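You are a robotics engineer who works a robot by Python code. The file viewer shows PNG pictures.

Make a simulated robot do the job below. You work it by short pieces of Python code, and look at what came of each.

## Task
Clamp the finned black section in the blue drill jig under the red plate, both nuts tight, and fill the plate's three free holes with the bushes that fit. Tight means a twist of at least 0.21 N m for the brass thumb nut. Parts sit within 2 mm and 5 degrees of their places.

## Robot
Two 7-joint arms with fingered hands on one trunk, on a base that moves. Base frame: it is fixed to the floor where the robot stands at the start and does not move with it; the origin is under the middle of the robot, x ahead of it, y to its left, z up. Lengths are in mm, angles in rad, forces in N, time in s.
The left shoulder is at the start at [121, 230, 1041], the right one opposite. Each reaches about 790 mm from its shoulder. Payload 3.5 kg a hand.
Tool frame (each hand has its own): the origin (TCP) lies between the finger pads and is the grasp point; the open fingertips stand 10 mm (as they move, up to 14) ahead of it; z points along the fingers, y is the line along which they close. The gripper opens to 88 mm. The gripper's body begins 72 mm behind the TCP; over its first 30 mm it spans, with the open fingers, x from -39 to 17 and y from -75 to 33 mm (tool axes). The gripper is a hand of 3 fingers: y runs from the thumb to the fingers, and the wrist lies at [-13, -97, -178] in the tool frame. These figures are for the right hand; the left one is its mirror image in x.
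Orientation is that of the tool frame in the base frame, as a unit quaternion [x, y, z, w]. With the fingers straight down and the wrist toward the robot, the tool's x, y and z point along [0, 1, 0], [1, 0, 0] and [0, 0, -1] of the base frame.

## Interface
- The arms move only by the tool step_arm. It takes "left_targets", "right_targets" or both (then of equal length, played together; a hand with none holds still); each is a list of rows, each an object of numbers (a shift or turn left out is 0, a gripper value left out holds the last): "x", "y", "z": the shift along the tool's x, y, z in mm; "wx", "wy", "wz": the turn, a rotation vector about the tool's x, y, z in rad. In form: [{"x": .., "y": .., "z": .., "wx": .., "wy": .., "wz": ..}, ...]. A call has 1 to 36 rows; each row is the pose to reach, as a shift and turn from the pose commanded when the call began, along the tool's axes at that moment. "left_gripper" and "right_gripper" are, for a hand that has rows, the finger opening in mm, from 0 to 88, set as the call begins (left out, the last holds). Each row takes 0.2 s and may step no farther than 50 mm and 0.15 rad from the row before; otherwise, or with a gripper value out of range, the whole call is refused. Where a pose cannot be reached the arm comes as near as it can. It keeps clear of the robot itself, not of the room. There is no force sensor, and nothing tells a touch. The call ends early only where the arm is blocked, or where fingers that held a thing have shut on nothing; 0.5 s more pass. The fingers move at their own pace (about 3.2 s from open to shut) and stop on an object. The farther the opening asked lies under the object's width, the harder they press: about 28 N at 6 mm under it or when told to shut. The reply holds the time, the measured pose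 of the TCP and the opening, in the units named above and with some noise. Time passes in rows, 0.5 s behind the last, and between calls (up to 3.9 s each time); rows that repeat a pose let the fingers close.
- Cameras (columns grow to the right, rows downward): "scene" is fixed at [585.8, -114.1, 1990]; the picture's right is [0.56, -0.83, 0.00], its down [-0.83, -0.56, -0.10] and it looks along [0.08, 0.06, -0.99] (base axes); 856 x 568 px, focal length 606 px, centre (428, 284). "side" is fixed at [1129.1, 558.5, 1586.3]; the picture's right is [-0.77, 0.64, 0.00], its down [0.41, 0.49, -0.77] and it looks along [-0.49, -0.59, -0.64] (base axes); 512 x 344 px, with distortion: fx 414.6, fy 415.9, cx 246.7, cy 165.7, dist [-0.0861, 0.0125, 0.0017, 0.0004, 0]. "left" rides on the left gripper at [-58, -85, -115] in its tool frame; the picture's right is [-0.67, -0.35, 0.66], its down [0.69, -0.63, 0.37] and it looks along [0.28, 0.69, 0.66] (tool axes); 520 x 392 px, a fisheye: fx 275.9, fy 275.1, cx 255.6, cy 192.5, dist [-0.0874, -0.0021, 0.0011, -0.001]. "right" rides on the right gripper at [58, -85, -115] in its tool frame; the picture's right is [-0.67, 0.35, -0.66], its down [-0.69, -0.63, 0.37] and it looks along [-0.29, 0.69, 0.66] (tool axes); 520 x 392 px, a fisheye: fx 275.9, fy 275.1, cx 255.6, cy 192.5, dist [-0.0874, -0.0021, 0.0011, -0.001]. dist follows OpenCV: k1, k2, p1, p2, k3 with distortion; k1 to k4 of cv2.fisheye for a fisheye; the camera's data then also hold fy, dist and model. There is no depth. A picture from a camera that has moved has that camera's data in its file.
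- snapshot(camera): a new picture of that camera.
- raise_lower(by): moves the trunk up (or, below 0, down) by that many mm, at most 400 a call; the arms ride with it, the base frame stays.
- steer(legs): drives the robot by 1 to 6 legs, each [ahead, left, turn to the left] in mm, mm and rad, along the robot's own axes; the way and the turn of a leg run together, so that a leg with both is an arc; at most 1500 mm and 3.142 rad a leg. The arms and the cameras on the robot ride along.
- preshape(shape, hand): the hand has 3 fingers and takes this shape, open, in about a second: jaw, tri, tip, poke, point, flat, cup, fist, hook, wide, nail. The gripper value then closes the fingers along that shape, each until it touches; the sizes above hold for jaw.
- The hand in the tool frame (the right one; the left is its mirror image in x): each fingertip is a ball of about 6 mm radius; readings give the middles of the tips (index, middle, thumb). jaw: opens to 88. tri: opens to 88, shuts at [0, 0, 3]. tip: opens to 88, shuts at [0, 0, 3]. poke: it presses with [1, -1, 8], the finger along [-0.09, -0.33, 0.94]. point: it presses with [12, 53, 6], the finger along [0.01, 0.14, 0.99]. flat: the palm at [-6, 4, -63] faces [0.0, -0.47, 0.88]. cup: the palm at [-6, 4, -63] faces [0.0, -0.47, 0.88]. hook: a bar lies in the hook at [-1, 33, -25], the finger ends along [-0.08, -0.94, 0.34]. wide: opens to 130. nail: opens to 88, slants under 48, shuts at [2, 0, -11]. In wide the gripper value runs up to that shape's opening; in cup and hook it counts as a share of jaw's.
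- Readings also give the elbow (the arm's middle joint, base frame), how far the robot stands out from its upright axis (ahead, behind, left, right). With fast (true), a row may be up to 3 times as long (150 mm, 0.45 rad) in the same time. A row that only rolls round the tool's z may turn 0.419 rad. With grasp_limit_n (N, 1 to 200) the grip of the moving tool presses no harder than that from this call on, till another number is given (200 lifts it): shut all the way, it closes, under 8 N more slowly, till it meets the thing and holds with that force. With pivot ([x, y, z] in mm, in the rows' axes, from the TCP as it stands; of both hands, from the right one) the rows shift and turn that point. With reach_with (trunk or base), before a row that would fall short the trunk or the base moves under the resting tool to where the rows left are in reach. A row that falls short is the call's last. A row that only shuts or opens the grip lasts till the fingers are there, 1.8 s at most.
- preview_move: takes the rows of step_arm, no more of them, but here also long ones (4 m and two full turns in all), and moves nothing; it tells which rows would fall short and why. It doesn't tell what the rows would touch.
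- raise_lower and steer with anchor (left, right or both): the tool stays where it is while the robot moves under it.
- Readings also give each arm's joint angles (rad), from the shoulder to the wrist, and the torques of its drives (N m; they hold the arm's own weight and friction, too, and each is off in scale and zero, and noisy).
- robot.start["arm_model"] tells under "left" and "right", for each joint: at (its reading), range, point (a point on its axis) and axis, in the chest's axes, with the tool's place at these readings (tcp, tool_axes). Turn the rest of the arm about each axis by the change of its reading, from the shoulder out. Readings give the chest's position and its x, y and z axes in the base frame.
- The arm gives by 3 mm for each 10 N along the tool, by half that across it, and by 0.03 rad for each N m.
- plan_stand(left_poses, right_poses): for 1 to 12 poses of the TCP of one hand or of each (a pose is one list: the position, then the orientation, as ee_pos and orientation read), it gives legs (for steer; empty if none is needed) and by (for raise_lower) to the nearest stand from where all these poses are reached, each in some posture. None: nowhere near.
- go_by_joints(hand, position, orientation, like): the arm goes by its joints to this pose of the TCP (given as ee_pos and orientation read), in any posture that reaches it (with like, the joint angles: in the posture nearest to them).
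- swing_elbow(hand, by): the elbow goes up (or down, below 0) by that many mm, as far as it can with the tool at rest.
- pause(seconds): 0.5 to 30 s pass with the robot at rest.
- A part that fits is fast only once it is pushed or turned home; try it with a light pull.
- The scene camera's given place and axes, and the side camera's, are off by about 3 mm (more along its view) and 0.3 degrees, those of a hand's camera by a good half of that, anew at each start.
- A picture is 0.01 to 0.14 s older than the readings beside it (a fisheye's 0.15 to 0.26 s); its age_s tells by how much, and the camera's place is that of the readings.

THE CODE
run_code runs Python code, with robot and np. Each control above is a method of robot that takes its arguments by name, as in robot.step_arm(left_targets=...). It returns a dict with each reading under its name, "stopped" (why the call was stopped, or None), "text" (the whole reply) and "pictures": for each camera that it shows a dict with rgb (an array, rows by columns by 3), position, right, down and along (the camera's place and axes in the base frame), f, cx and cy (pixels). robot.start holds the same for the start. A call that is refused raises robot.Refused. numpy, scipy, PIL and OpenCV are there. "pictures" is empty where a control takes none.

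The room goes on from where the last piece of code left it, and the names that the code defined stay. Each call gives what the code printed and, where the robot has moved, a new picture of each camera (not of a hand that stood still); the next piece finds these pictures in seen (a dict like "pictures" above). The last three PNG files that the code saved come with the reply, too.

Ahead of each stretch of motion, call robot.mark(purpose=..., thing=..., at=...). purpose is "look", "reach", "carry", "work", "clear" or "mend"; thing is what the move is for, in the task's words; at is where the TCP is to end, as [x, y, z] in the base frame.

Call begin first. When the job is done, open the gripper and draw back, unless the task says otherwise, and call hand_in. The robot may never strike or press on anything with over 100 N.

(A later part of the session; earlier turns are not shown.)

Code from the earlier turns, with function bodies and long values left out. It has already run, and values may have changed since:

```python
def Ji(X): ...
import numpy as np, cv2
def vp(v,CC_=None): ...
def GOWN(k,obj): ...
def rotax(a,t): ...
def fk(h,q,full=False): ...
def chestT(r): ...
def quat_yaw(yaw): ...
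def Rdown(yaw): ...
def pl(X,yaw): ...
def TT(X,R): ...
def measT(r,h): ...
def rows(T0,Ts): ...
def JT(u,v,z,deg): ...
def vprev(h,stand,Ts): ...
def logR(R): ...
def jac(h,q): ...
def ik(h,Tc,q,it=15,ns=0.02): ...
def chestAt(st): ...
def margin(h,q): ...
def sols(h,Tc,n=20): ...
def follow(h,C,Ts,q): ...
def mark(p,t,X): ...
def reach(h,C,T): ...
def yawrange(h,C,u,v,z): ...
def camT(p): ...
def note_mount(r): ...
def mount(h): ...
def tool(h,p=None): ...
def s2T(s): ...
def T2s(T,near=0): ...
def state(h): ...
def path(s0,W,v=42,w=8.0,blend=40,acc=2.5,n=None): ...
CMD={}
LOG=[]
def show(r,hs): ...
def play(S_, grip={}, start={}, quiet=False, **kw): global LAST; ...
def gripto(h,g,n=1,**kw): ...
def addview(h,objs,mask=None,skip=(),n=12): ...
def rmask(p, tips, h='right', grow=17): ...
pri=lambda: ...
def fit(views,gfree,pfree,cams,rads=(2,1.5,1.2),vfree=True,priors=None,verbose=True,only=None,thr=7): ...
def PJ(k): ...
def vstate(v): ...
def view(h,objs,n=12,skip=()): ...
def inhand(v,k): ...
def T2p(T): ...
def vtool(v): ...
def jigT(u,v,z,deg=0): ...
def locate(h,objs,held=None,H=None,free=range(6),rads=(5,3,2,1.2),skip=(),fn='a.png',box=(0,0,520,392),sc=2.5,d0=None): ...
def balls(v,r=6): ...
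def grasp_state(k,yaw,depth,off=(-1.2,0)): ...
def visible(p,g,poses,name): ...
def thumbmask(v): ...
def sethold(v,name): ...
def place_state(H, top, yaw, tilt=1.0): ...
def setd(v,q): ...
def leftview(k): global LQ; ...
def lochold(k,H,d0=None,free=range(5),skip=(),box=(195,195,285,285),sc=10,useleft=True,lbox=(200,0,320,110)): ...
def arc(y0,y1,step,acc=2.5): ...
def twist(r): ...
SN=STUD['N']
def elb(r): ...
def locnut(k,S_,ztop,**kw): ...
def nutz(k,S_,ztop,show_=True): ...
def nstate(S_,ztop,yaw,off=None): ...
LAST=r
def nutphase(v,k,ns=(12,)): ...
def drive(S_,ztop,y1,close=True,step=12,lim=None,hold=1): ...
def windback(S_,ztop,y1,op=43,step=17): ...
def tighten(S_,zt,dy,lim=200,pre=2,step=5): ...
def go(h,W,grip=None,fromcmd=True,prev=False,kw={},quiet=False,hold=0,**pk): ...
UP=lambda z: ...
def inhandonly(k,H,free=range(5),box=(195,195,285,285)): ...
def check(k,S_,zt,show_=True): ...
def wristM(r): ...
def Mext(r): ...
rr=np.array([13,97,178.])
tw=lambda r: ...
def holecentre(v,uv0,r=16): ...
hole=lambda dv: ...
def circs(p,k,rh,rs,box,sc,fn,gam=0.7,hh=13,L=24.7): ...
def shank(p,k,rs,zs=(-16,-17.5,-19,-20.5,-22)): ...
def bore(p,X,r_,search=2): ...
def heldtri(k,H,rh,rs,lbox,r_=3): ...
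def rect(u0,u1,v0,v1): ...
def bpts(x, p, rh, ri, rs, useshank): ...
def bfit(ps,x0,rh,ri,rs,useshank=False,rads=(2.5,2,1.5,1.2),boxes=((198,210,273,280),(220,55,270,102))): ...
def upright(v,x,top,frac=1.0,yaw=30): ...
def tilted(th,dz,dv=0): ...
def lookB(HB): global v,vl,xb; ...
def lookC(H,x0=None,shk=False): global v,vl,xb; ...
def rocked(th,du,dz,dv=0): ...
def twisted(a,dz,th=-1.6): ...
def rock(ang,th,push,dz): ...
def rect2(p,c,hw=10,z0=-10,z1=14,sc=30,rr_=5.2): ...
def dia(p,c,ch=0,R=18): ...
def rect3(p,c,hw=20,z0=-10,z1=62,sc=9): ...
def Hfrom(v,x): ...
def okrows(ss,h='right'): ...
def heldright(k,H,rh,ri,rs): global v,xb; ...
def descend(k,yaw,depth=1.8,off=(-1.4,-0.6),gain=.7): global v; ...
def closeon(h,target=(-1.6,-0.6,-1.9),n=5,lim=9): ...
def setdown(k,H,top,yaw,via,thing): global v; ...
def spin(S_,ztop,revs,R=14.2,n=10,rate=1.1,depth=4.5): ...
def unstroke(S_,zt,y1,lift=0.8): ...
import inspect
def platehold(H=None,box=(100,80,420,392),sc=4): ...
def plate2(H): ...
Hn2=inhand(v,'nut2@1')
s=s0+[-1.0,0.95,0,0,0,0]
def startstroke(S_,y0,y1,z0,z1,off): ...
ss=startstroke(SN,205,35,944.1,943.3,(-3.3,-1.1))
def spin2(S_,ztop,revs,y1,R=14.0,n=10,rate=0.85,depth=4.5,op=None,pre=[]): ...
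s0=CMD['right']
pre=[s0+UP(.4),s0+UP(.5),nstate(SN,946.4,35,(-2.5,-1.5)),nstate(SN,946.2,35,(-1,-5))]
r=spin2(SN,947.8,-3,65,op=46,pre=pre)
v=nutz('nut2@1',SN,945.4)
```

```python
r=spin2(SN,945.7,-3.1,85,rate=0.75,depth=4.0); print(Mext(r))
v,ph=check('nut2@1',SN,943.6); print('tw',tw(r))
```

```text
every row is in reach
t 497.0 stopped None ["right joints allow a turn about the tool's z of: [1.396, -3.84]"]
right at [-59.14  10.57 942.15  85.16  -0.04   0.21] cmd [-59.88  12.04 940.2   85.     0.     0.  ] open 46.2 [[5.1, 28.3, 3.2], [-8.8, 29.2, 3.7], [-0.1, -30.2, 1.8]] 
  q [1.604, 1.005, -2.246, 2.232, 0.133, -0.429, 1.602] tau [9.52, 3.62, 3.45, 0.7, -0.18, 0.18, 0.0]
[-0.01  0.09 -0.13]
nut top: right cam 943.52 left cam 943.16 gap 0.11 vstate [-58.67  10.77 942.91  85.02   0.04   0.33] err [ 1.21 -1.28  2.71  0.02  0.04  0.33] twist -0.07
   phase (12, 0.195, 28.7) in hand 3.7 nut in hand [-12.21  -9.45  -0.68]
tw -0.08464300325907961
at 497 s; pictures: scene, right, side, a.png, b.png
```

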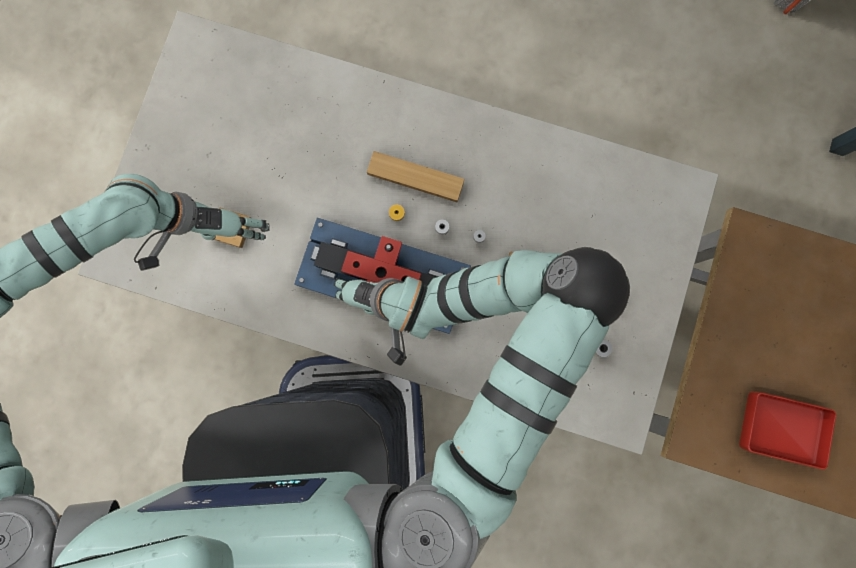

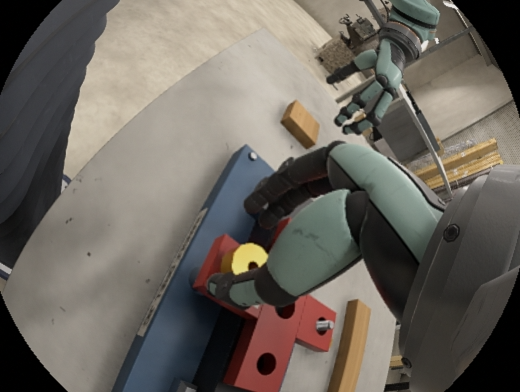

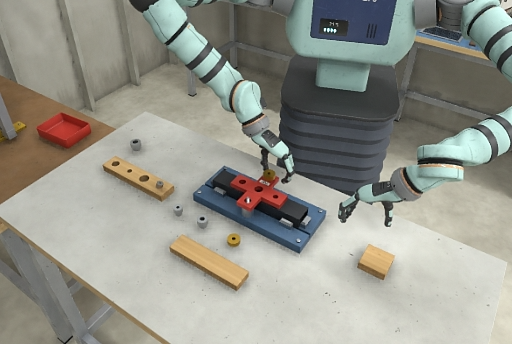

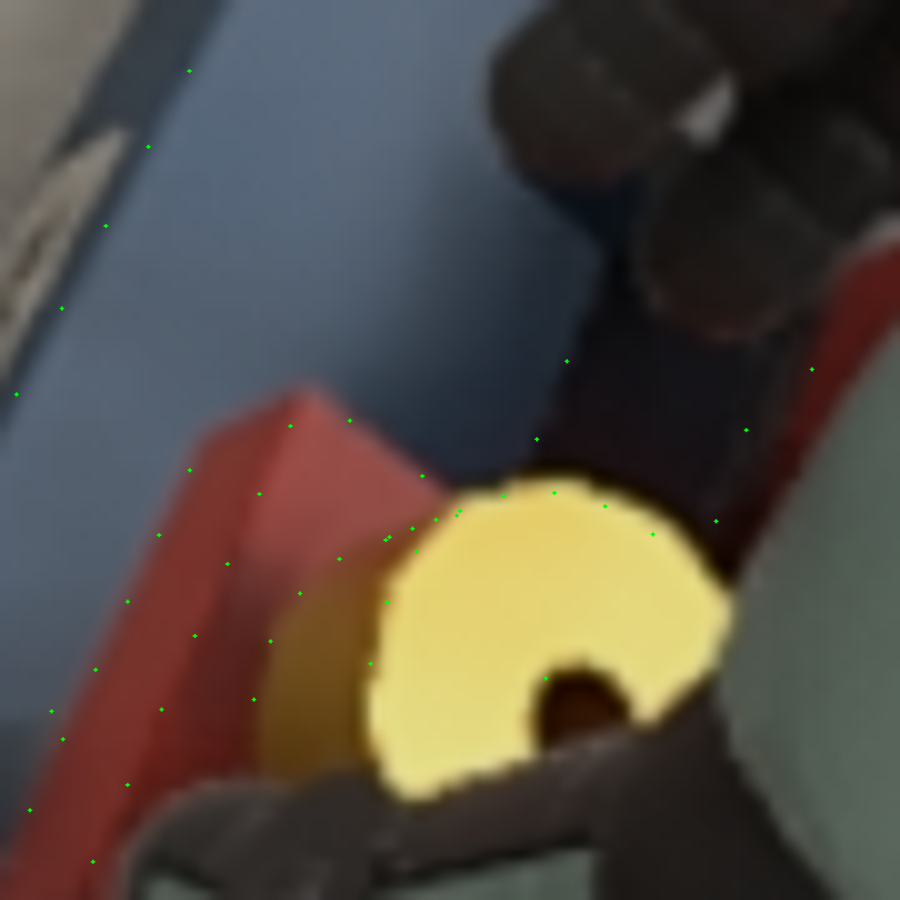

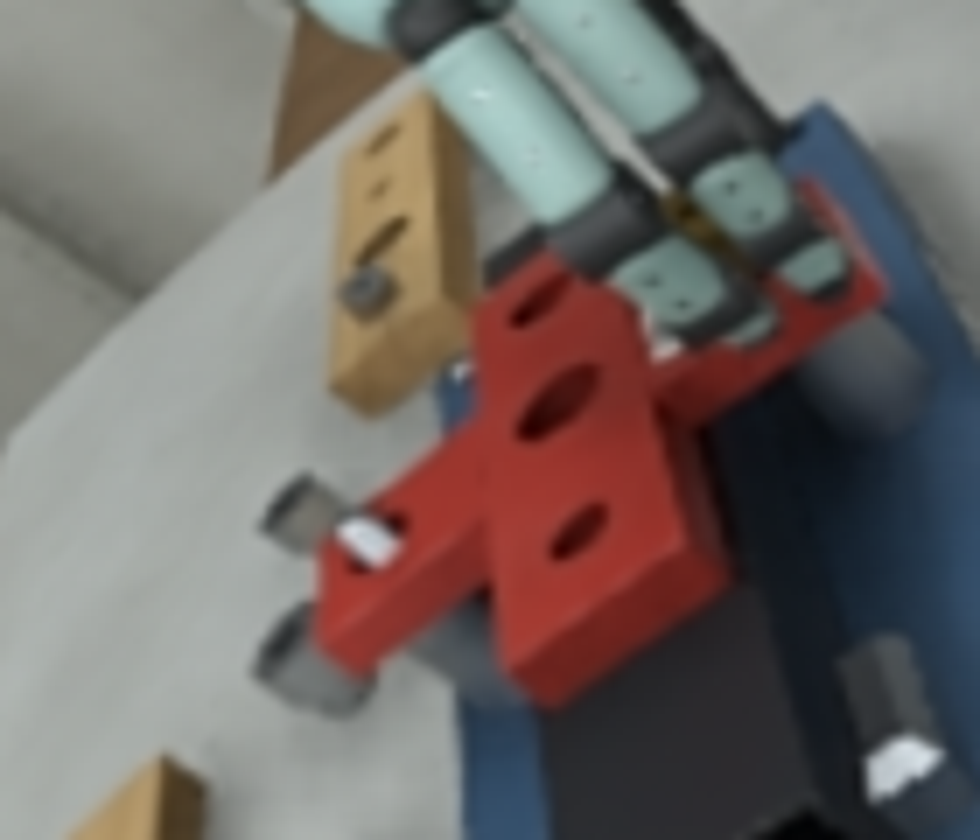

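```python
s0=CMD['right']; a=nstate(SN,942.9,85,(-2.5,-0.6))
r=play({'right':[s0+(a-s0)*np.array([.35,.6,.5,1,1,1]),s0+(a-s0)*.9,a,a]},{'right':38},{'right':s0})
v,ph=check('nut2@1',SN,943.5); print('tw',tw(r),Mext(r)); h=inhand(v,'nut2@1')[:3,3]; tw0=tw(r)
e=(vstate(v)-CMD['right'])*[.5,.5,.5,0,0,0]; CMD['right']=CMD['right']+e; s0=CMD['right']
ss=[a]*3+[nstate(SN,942.9,85-d,(o,-0.6)) for d,o in ((3,-2.4),(9,-2.1),(15,-1.8),(18,-1.6))]
r=play({'right':ss},{'right':0},{'right':s0},grasp_limit_n=14)
v,ph=check('nut2@1',SN,943.5); print('tw',tw(r),Mext(r))
```

```text
t 498.0 stopped None ["right joints allow a turn about the tool's z of: [1.396, -3.84]"]
right at [-49.82  -0.53 941.6   85.15   0.03   0.17] cmd [-49.84   0.28 940.3   85.     0.     0.  ] open 37.7 [[4.1, 24.4, 3.1], [-8.3, 24.9, 3.1], [0.1, -25.4, 1.8]] 
  q [1.6, 1.047, -2.258, 2.218, 0.103, -0.375, 1.571] tau [10.23, 3.03, 3.45, 0.94, -0.03, 0.03, 0.07]
nut top: right cam 944.28 left cam 943.54 gap 0.86 vstate [-50.06  -0.07 942.35  85.02   0.01   0.44] err [-0.21 -0.36  2.05  0.02  0.01  0.44] twist 0.06
   phase (12, 0.217, 28.1) in hand 3.1 nut in hand [-2.5  -0.1  -1.94]
tw 0.049011233560140526 [ 0.22 -0.04  0.06]
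t 499.9 stopped None ["right joints allow a turn about the tool's z of: [1.222, -4.189]"]
right at [-48.97   0.39 938.99  67.35   0.03   0.06] cmd [-48.64   0.64 940.3   67.     0.     0.  ] open 21.4 [[5.7, 16.0, 3.8], [-9.5, 17.4, 2.9], [-2.4, -17.9, 1.2]] 
  q [1.497, 1.052, -2.166, 2.292, 0.253, -0.731, 1.808] tau [9.29, 3.39, 2.76, 1.12, 0.05, 0.19, 0.08]
nut top: right cam 943.71 left cam 943.40 gap 0.30 vstate [-48.24   0.3  938.98  67.53   0.06   0.1 ] err [ 0.41 -0.34 -1.32  0.53  0.06  0.1 ] twist 0.06
   phase (12, 0.202, 26.0) in hand 18.5 nut in hand [-1.02 -0.38 -4.74]
tw 0.046174661272303796 [ 0.4   0.09 -0.03]
at 500 s; pictures: scene, right, side, a.png, b.png
```

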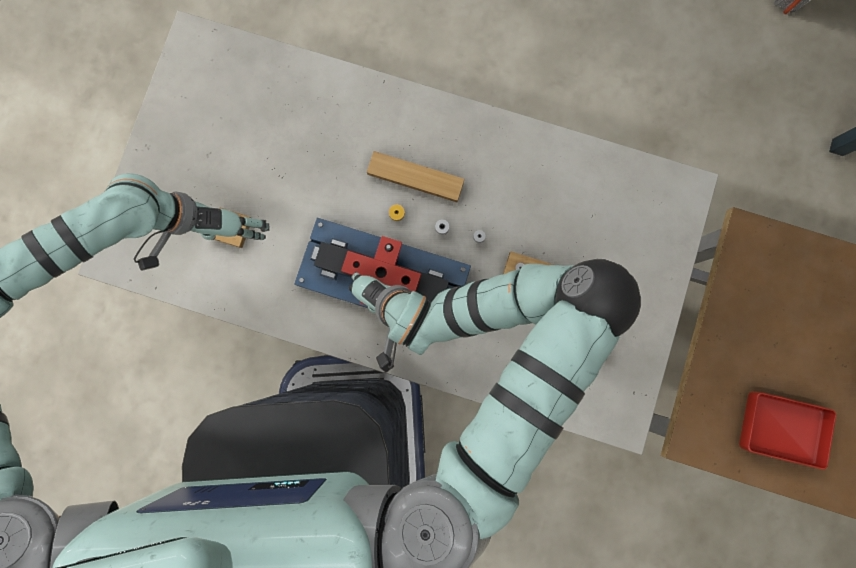

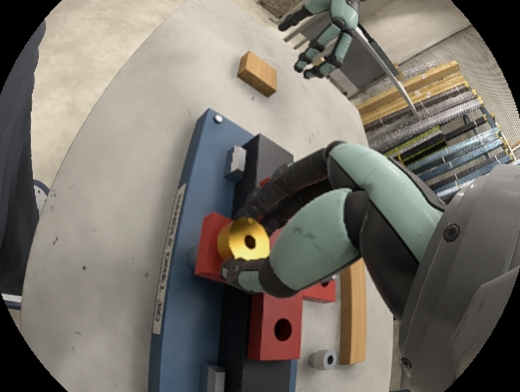

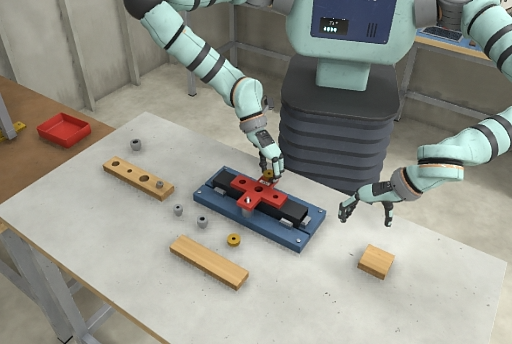

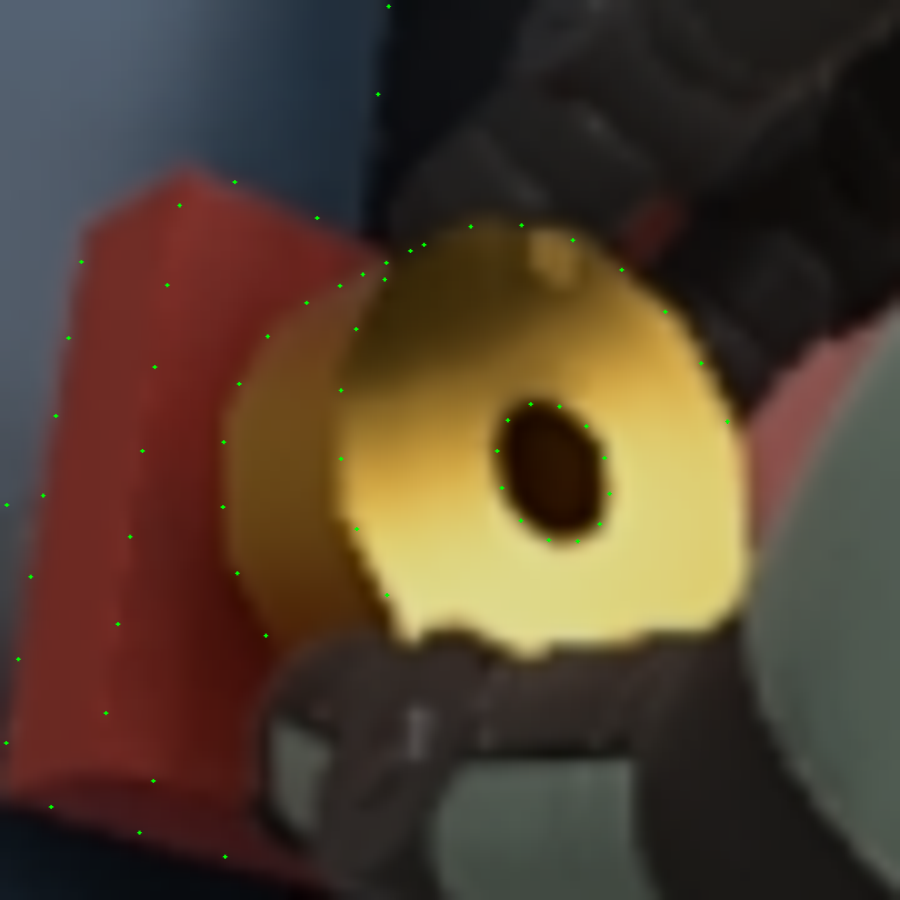

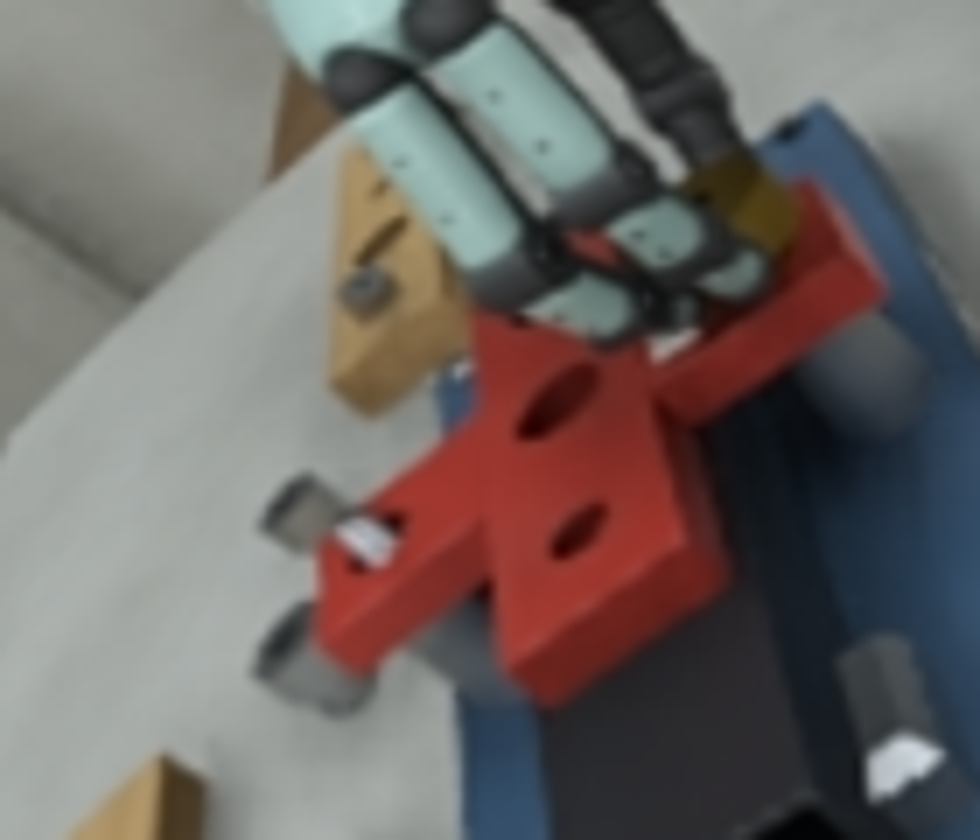

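```python
s0=CMD['right']
ss=[nstate(SN,943.0,67-d,(o,-0.6)) for d,o in ((1,-1.2),(4,-0.7),(10,-0.1),(15,0.3))]
r=play({'right':ss},{'right':0},{'right':s0},grasp_limit_n=200)
v,ph=check('nut2@1',SN,943.5); print('tw',tw(r),Mext(r))
for i in list(range(38,43))+list(range(59,80)):
    L=LOG[i]; print(i,L['cmd']['right'][:4],L['st']['right'][:4],L['right_opening'],'tw %.2f'%tw(L),L['right_fingertips'])
```

```text
t 501.2 stopped None ["right joints allow a turn about the tool's z of: [0.873, -4.538]"]
right at [-48.06  -1.46 938.71  52.29   0.36   0.2 ] cmd [-46.8   -0.25 940.4   52.     0.     0.  ] open 16.6 [[10.0, 15.1, 3.5], [-9.9, 15.6, 2.6], [-3.1, -15.8, 1.6]] 
  q [1.407, 1.04, -2.068, 2.342, 0.403, -1.035, 2.021] tau [9.08, 3.04, 4.08, 0.82, -0.42, -0.08, 0.09]
nut top: right cam 943.73 left cam 943.19 gap 0.31 vstate [-47.52  -0.26 939.4   53.17   0.37  -0.02] err [-0.72 -0.01 -1.    1.17  0.37 -0.02] twist 0.04
   phase (12, 0.17, 16.8) in hand 23.6 nut in hand [-0.12 -0.05 -4.33]
tw 0.02136887722793801 [-0.22  0.05  0.01]
38 [-48.92  -1.87 941.23 140.  ] [-49.49  -1.66 941.19 139.9 ] 20.6 tw 0.00 [[5.3, 14.7, 2.6], [-8.8, 16.3, 2.7], [-0.1, -17.4, 2.1]]
39 [-49.43  -0.41 941.07  95.  ] [-50.64  -1.01 940.01  95.25] 20.7 tw 0.06 [[5.3, 14.7, 2.6], [-8.6, 16.8, 3.2], [-0.1, -17.4, 2.1]]
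40 [-48.75   0.98 940.92  50.  ] [-49.42   2.07 941.91  50.15] 21.0 tw 0.19 [[5.6, 13.4, 3.1], [-8.6, 16.8, 3.2], [-3.2, -18.1, 2.3]]
41 [-48.28   1.29 941.    34.  ] [-49.35   3.23 940.87  34.34] 16.4 tw 0.30 [[5.0, 12.9, 2.8], [-10.3, 16.6, 2.6], [-3.7, -18.0, 1.8]]
42 [-47.74   1.46 941.    18.  ] [-46.92   8.85 940.4   18.35] 15.6 tw 0.11 [[4.0, 8.7, 2.2], [-8.9, 14.8, 1.6], [10.8, 3.4, -6.3]]
59 [ 44.27  -1.72 940.96 195.  ] [ 43.42  -0.55 941.84 195.25] 20.4 tw 0.06 [[5.4, 14.1, 4.3], [-8.8, 14.0, 3.0], [-1.2, -20.1, 1.9]]
60 [ 43.63  -1.26 940.82 155.  ] [ 43.18  -0.53 939.9  155.39] 20.4 tw 0.08 [[5.4, 14.1, 4.3], [-10.1, 13.7, 2.4], [1.0, -19.9, 1.8]]
61 [ 43.43  -0.48 940.68 115.  ] [ 42.06  -0.29 941.15 115.26] 21.0 tw -0.03 [[4.6, 14.5, 2.8], [-10.1, 15.2, 3.4], [1.7, -17.9, 2.0]]
62 [ 43.78   0.24 940.54  75.  ] [ 41.8    0.08 940.51  75.58] 20.1 tw 0.06 [[4.6, 14.5, 2.8], [-9.0, 15.5, 4.4], [-0.1, -18.7, 2.1]]
63 [ 44.08   0.44 940.9   57.  ] [ 41.99   2.66 942.35  57.58] 18.9 tw 0.16 [[5.8, 13.8, 3.3], [-9.0, 15.5, 4.4], [-1.1, -17.8, 2.5]]
64 [ 45.37  -0.57 940.9   42.  ] [ 42.62   2.77 940.23  42.53] 16.7 tw 0.20 [[5.1, 12.4, 3.7], [-9.0, 15.5, 4.4], [1.0, -18.4, 2.2]]
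65 [ 45.    -0.07 940.9   26.  ] [ 43.18   4.14 942.05  26.92] 16.3 tw 0.27 [[5.1, 12.4, 3.7], [-9.0, 15.5, 4.4], [0.8, -18.1, 2.0]]
66 [ 45.53  -1.   940.2   56.  ] [ 43.93  -1.03 941.7   56.26] 39.6 tw 0.05 [[6.0, 24.8, 3.1], [-9.7, 25.3, 2.6], [0.3, -26.1, 2.4]]
67 [ 45.71  -0.61 939.4   26.  ] [ 47.64  -3.7  940.19  25.98] 17.2 tw 0.10 [[1.9, 15.9, 3.3], [-8.9, 10.2, 1.0], [-5.3, -12.5, 0.0]]
68 [ 42.93   0.96 940.2   62.  ] [ 42.18   0.21 941.38  62.2 ] 40.3 tw -0.00 [[5.5, 25.9, 3.9], [-8.9, 25.8, 2.8], [-1.5, -27.3, 3.1]]
69 [ 43.9    1.06 940.2   42.  ] [ 43.15   1.51 941.64  42.61] 17.3 tw 0.16 [[6.5, 14.0, 3.1], [-9.1, 15.4, 3.1], [-5.6, -17.4, 1.8]]
70 [ 44.25   1.65 940.2   24.  ] [ 48.36   8.52 940.68  24.4 ] 6.8 tw 0.00 [[4.9, 5.5, 3.2], [-9.9, 9.6, 3.7], [12.2, 8.5, -7.5]]
71 [ 42.83   0.84 955.8   66.  ] [ 41.3   -4.12 957.4   66.06] 42.0 tw -0.05 [[5.2, 26.7, 4.2], [-9.5, 27.4, 2.7], [-0.9, -28.0, 2.6]]
72 [ 43.65   2.08 939.8   70.  ] [ 41.43  -0.55 940.44  69.94] 42.0 tw 0.04 [[5.2, 26.7, 4.2], [-9.5, 27.4, 2.7], [-0.9, -28.0, 2.6]]
73 [ 44.1    0.45 940.3   56.  ] [ 41.51   0.34 940.17  56.58] 21.6 tw 0.11 [[6.5, 15.0, 2.7], [-9.5, 18.1, 2.5], [-2.9, -17.1, 1.7]]
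74 [ 45.84  -1.09 940.3   42.  ] [ 40.88   1.89 940.94  42.98] 16.4 tw 0.34 [[8.1, 12.4, 2.7], [-10.0, 17.3, 2.8], [-5.5, -17.5, 1.8]]
75 [ 46.21  -2.54 940.3   33.  ] [ 40.09   5.17 941.2   34.28] 16.0 tw 0.01 [[6.3, 11.1, 4.0], [-10.0, 17.3, 2.8], [11.0, -5.5, -0.5]]
76 [ 42.5   3.  962.3  37. ] [ 42.54   2.63 961.91  36.91] 42.8 tw 0.04 [[5.8, 26.1, 2.5], [-9.1, 27.1, 4.3], [0.4, -28.4, 1.7]]
77 [-138.57 -117.89  898.32  100.  ] [-137.88 -118.48  898.41   99.83] 40.0 tw 0.02 [[4.4, 25.9, 3.4], [-9.4, 25.7, 2.7], [1.0, -26.8, 2.0]]
78 [-138.37 -117.89  884.22  100.  ] [-139.16 -117.33  884.14   99.96] 40.0 tw -0.01 [[4.4, 25.9, 3.4], [-9.4, 25.7, 2.7], [1.0, -26.8, 2.0]]
79 [-138.37 -117.89  884.22  100.  ] [-139.35 -117.23  884.58   99.96] 16.4 tw -0.05 [[4.5, 12.7, 2.4], [-10.1, 13.2, 5.2], [-0.1, -18.4, 1.5]]
at 501 s; pictures: scene, right, side, a.png, b.png
```

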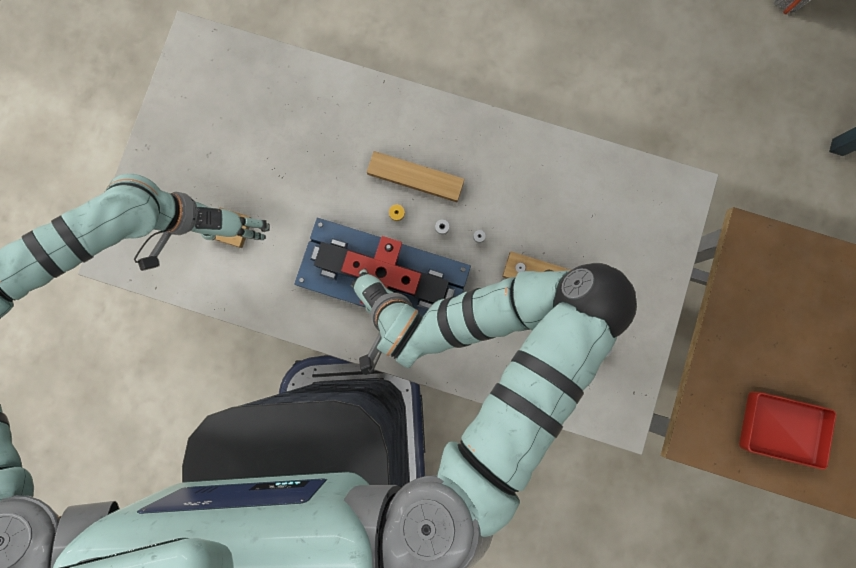

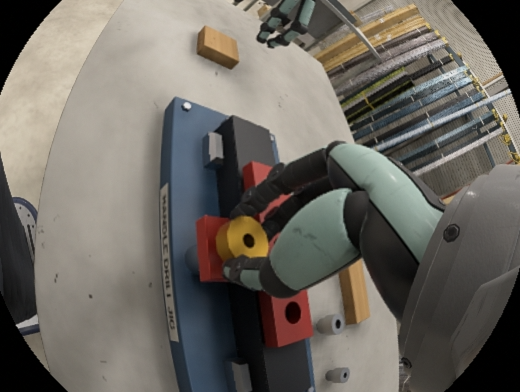

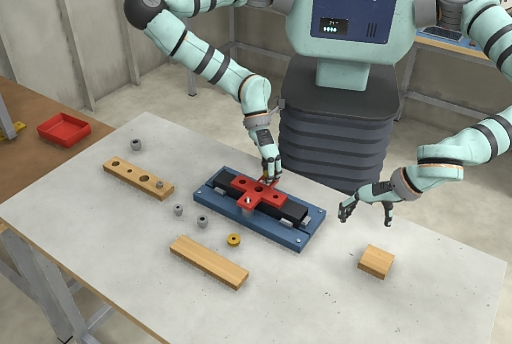

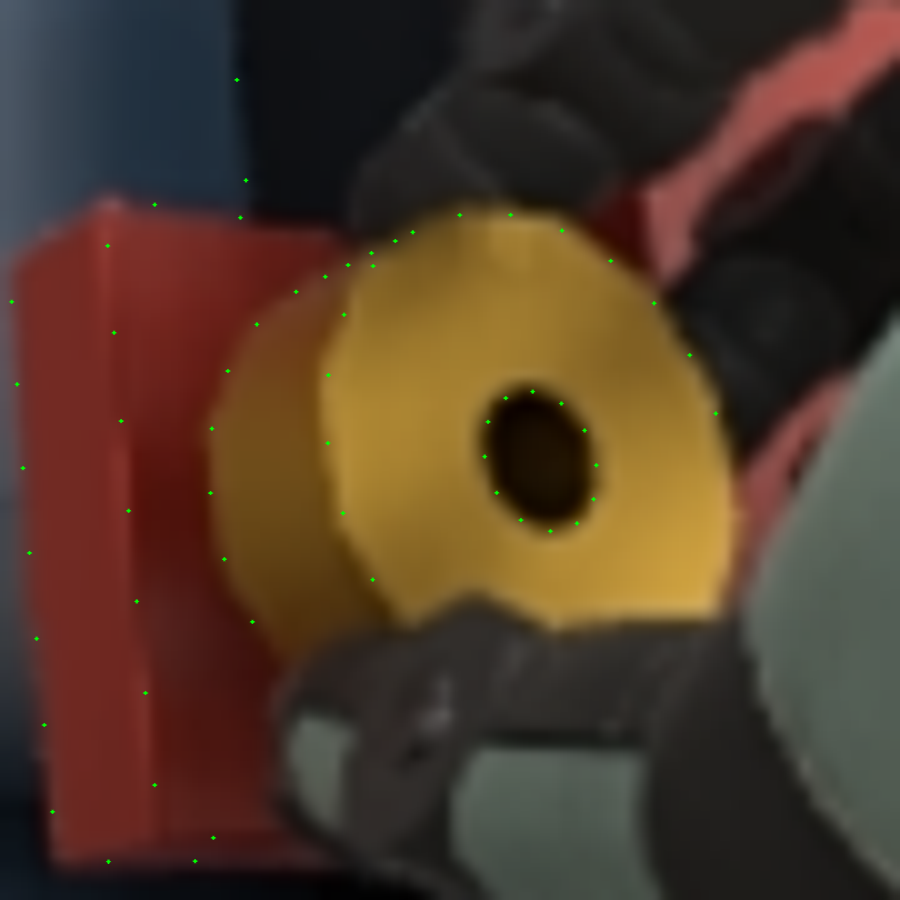

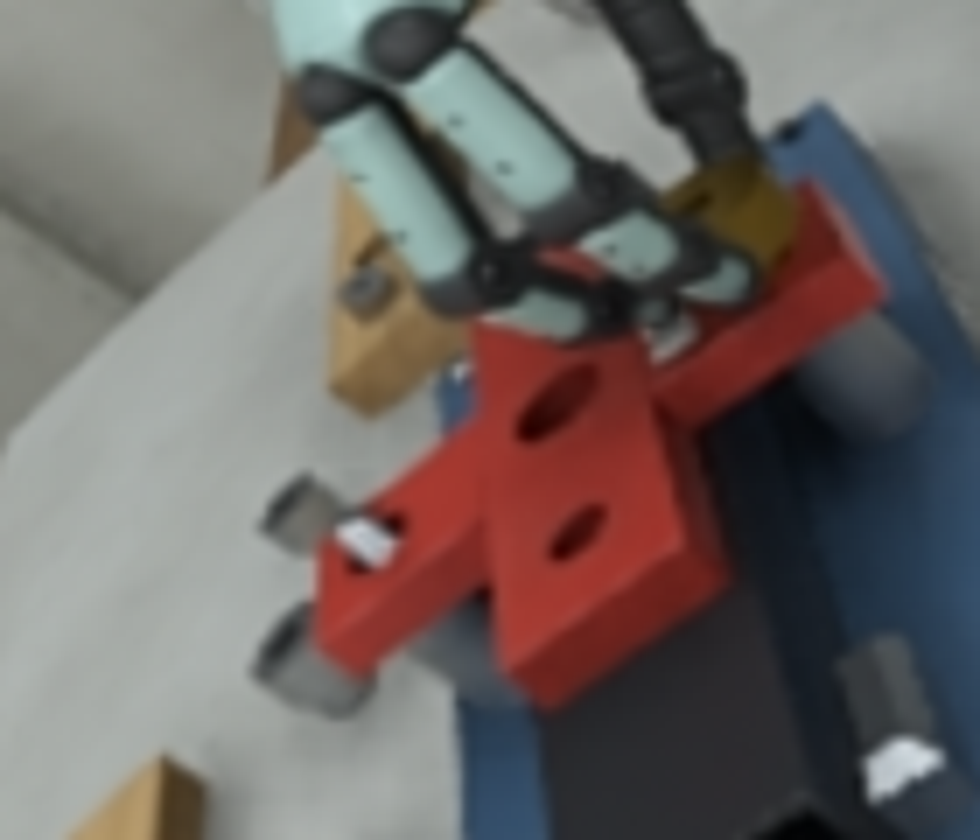

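```python
s0=CMD['right']
ss=[nstate(SN,943.1,52-d,(o,-0.4)) for d,o in ((4,0.3),(11,0.4),(16,0.5),(18,0.5))]
r=play({'right':ss},{},{'right':s0})
v,ph=check('nut2@1',SN,943.5); print('tw',tw(r),Mext(r))
a_,t_=wristM(r); print('coef',np.linalg.solve(a_.T,rr/178),t_); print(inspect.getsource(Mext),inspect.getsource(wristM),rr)
```

```text
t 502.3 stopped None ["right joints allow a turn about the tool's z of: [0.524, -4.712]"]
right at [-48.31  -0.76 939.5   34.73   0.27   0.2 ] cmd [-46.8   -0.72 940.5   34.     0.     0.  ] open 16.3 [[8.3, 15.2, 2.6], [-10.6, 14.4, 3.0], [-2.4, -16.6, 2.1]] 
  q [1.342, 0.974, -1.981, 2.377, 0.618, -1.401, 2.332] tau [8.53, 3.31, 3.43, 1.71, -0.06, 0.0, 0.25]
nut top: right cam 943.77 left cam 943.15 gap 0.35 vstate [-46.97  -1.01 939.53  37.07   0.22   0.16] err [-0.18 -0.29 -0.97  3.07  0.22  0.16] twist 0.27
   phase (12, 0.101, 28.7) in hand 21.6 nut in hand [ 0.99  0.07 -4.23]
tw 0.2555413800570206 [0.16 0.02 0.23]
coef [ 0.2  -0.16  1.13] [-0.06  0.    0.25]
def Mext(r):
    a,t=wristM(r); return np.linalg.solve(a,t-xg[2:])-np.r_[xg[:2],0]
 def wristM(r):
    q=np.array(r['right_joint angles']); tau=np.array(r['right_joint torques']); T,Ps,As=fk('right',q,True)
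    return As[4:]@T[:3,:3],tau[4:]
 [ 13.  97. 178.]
at 502 s; pictures: scene, right, side, a.png, b.png
```

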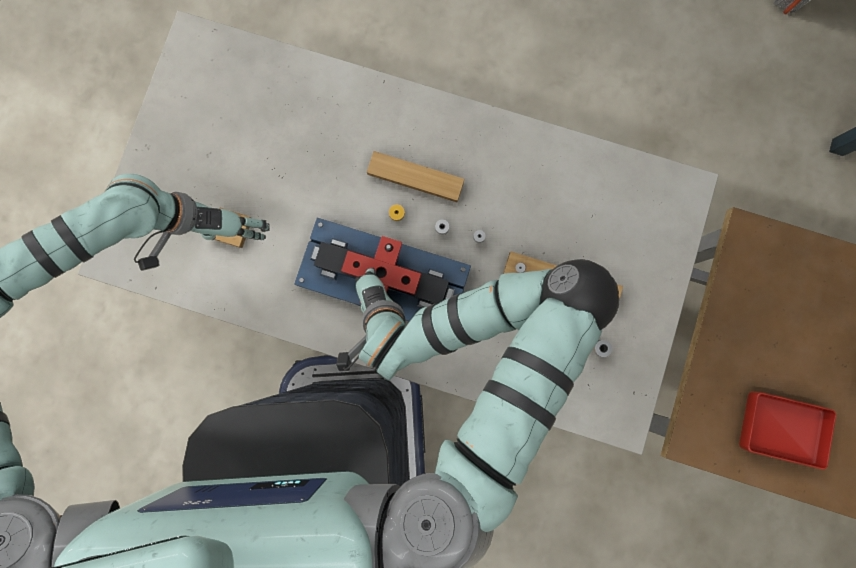

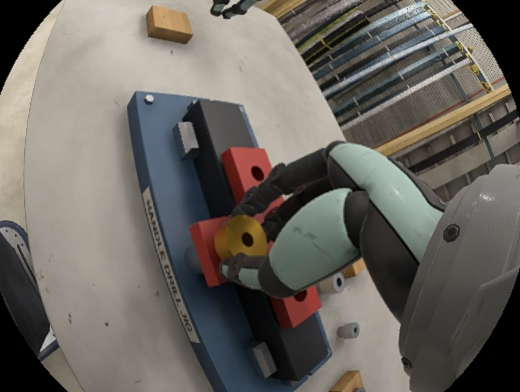

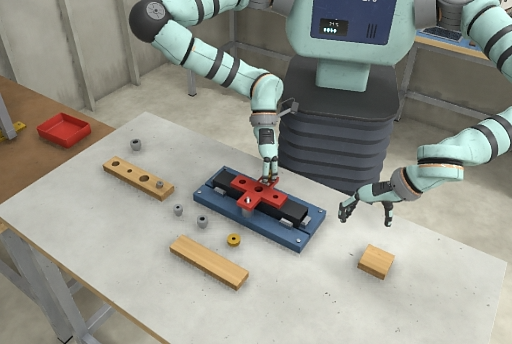

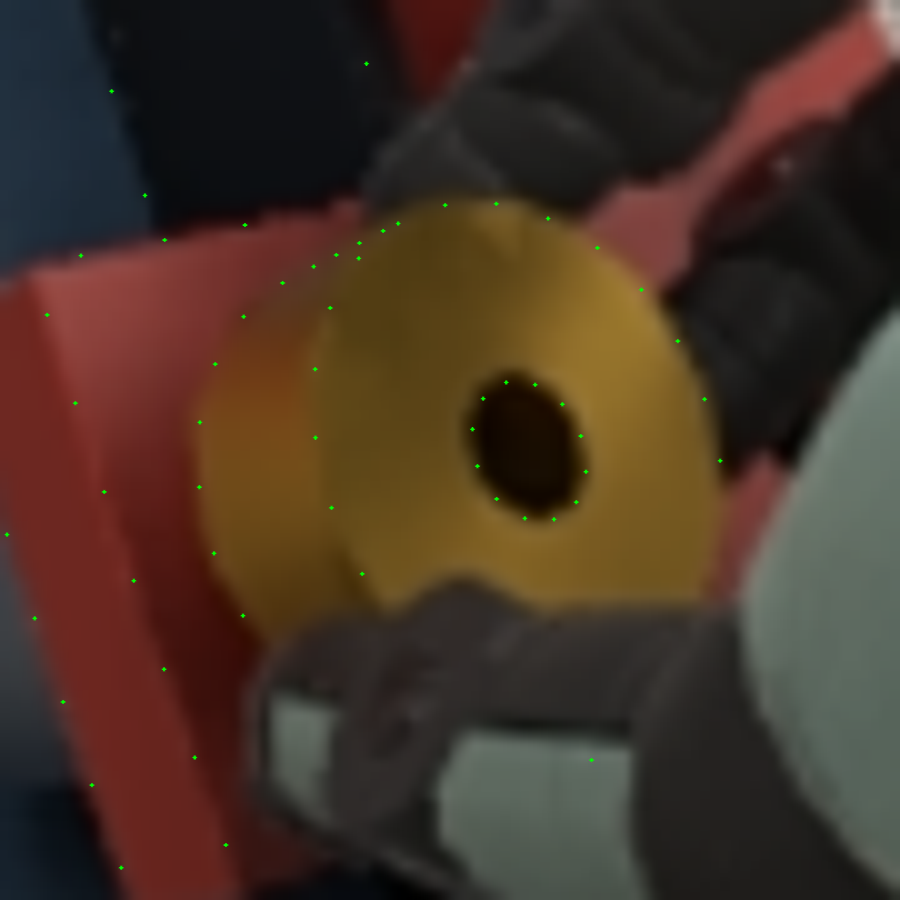

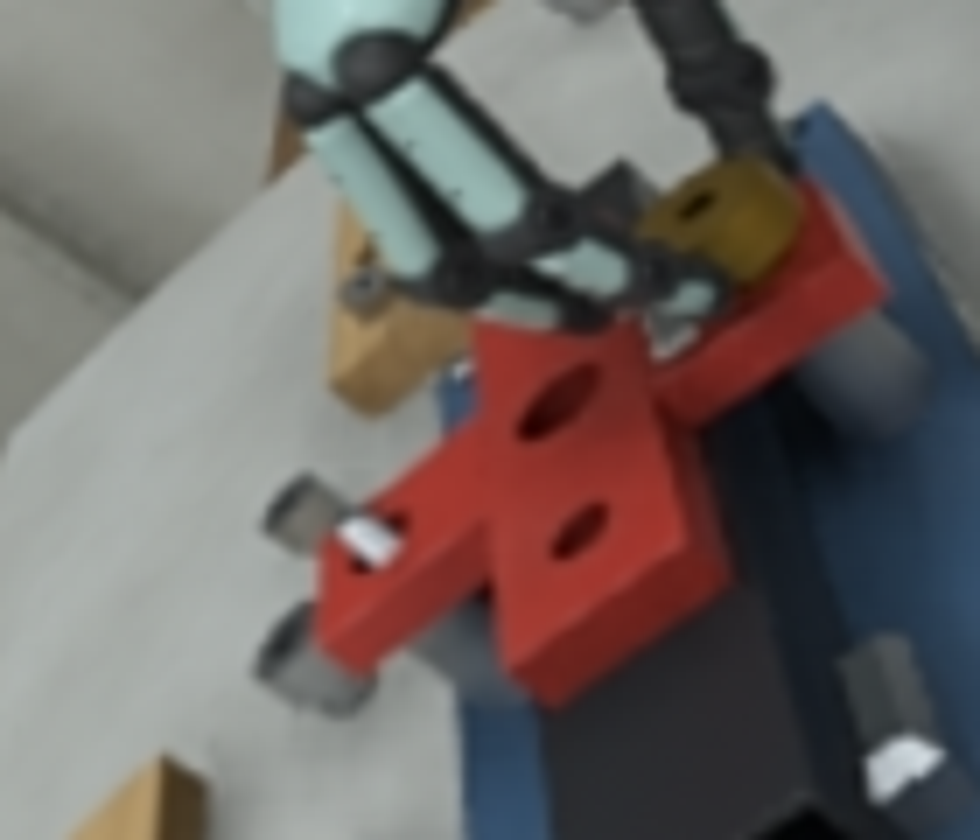

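```python
s0=CMD['right']
ss=[nstate(SN,943.1,34-d,(o,-0.4)) for d,o in ((4,0.6),(10,0.7),(12,0.7))]
if okrows(ss):
    r=play({'right':ss},{},{'right':s0})
    v,ph=check('nut2@1',SN,943.5); print('tw',tw(r),Mext(r))
```

```text
every row is in reach
t 503.2 stopped None ["right joints allow a turn about the tool's z of: [0.349, -4.887]"]
right at [-46.46  -1.87 939.37  22.82   0.23   0.05] cmd [-46.77  -1.03 940.5   22.     0.     0.  ] open 15.7 [[5.5, 16.0, 4.1], [-10.6, 14.4, 3.0], [-2.4, -16.6, 2.1]] 
  q [1.302, 0.909, -1.92, 2.374, 0.789, -1.642, 2.564] tau [10.0, 4.25, 4.36, 1.85, -0.31, -0.08, 0.34]
nut top: right cam 943.57 left cam 943.26 gap 0.15 vstate [-46.71  -1.45 939.96  23.17   0.18   0.14] err [ 0.07 -0.41 -0.54  1.17  0.18  0.14] twist 0.34
   phase (12, 0.223, 22.9) in hand 29.7 nut in hand [ 1.28 -0.19 -3.6 ]
tw 0.3235120079397891 [-0.07  0.16  0.24]
at 503 s; pictures: scene, right, side, a.png, b.png
```

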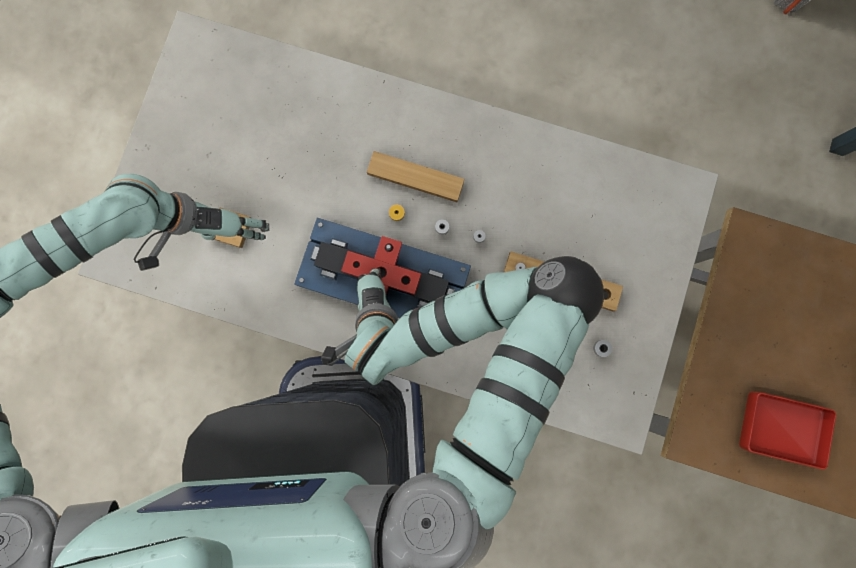

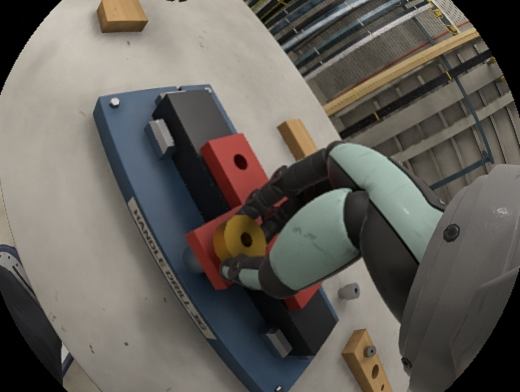

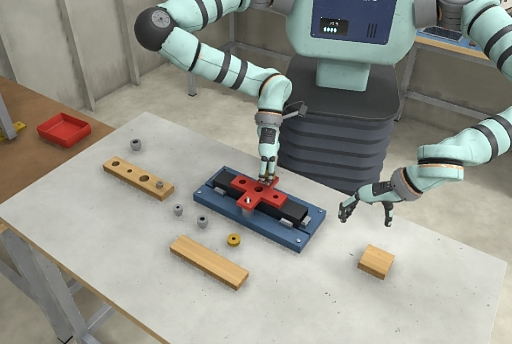

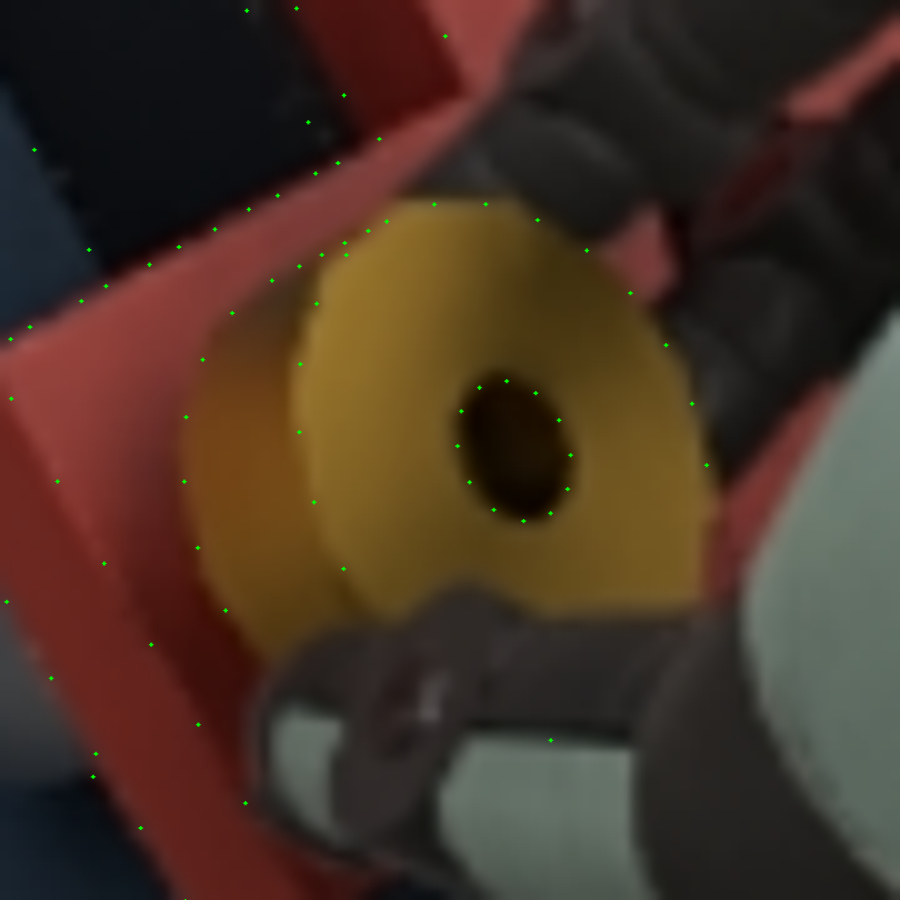

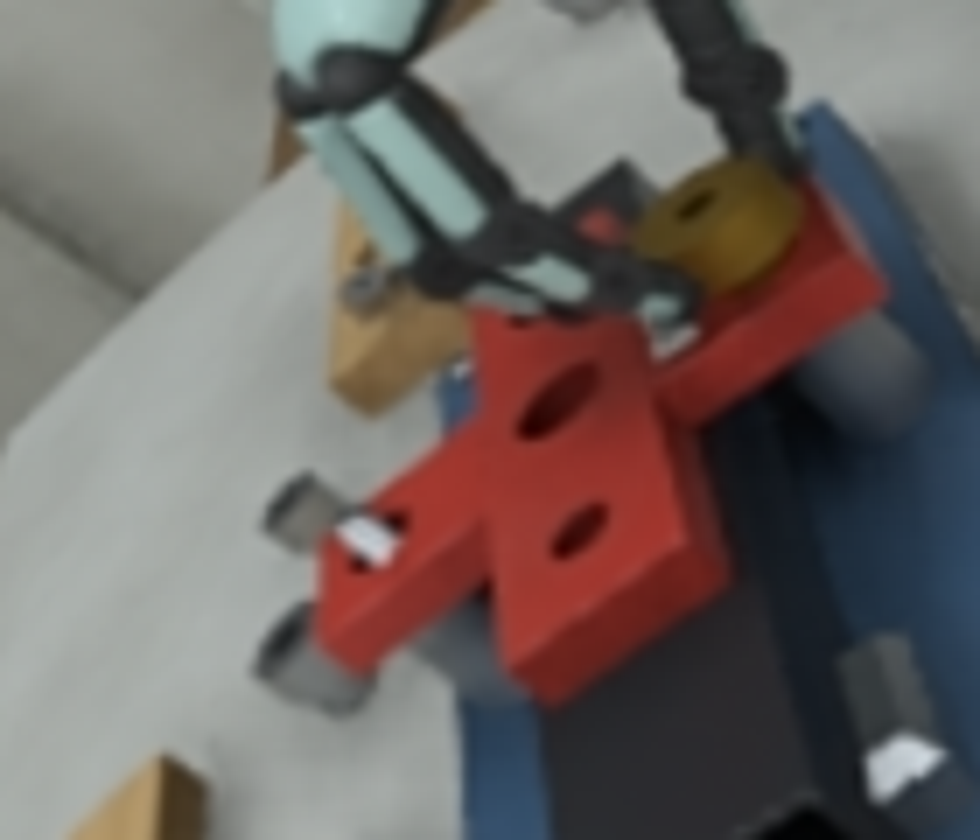

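```python
s0=CMD['right']
ss=[nstate(SN,943.1,22-d,(o,-0.4)) for d,o in ((3.5,0.7),(6,0.7))]
if okrows(ss):
    r=play({'right':ss},{},{'right':s0})
    v,ph=check('nut2@1',SN,943.5); print('tw',tw(r),Mext(r))
```

```text
every row is in reach
t 503.9 stopped None ["right joints allow a turn about the tool's z of: [0.349, -5.061]"]
right at [-46.95  -1.37 939.91  16.89   0.35   0.15] cmd [-46.83  -1.1  940.5   16.     0.     0.  ] open 16.1 [[4.5, 16.9, 3.7], [-11.4, 13.4, 2.2], [-2.4, -16.6, 2.1]] 
  q [1.279, 0.883, -1.887, 2.365, 0.878, -1.749, 2.674] tau [8.79, 2.69, 4.33, 1.76, -0.17, 0.24, 0.39]
nut top: right cam 943.77 left cam 943.11 gap 0.35 vstate [-46.59  -2.04 939.99  19.42   0.27   0.24] err [ 0.24 -0.95 -0.51  3.42  0.27  0.24] twist 0.39
   phase (12, 0.193, 22.6) in hand 3.2 nut in hand [ 1.9  -0.12 -3.76]
tw 0.36883100001617847 [0.24 0.35 0.16]
at 504 s; pictures: scene, right, side, a.png, b.png
```

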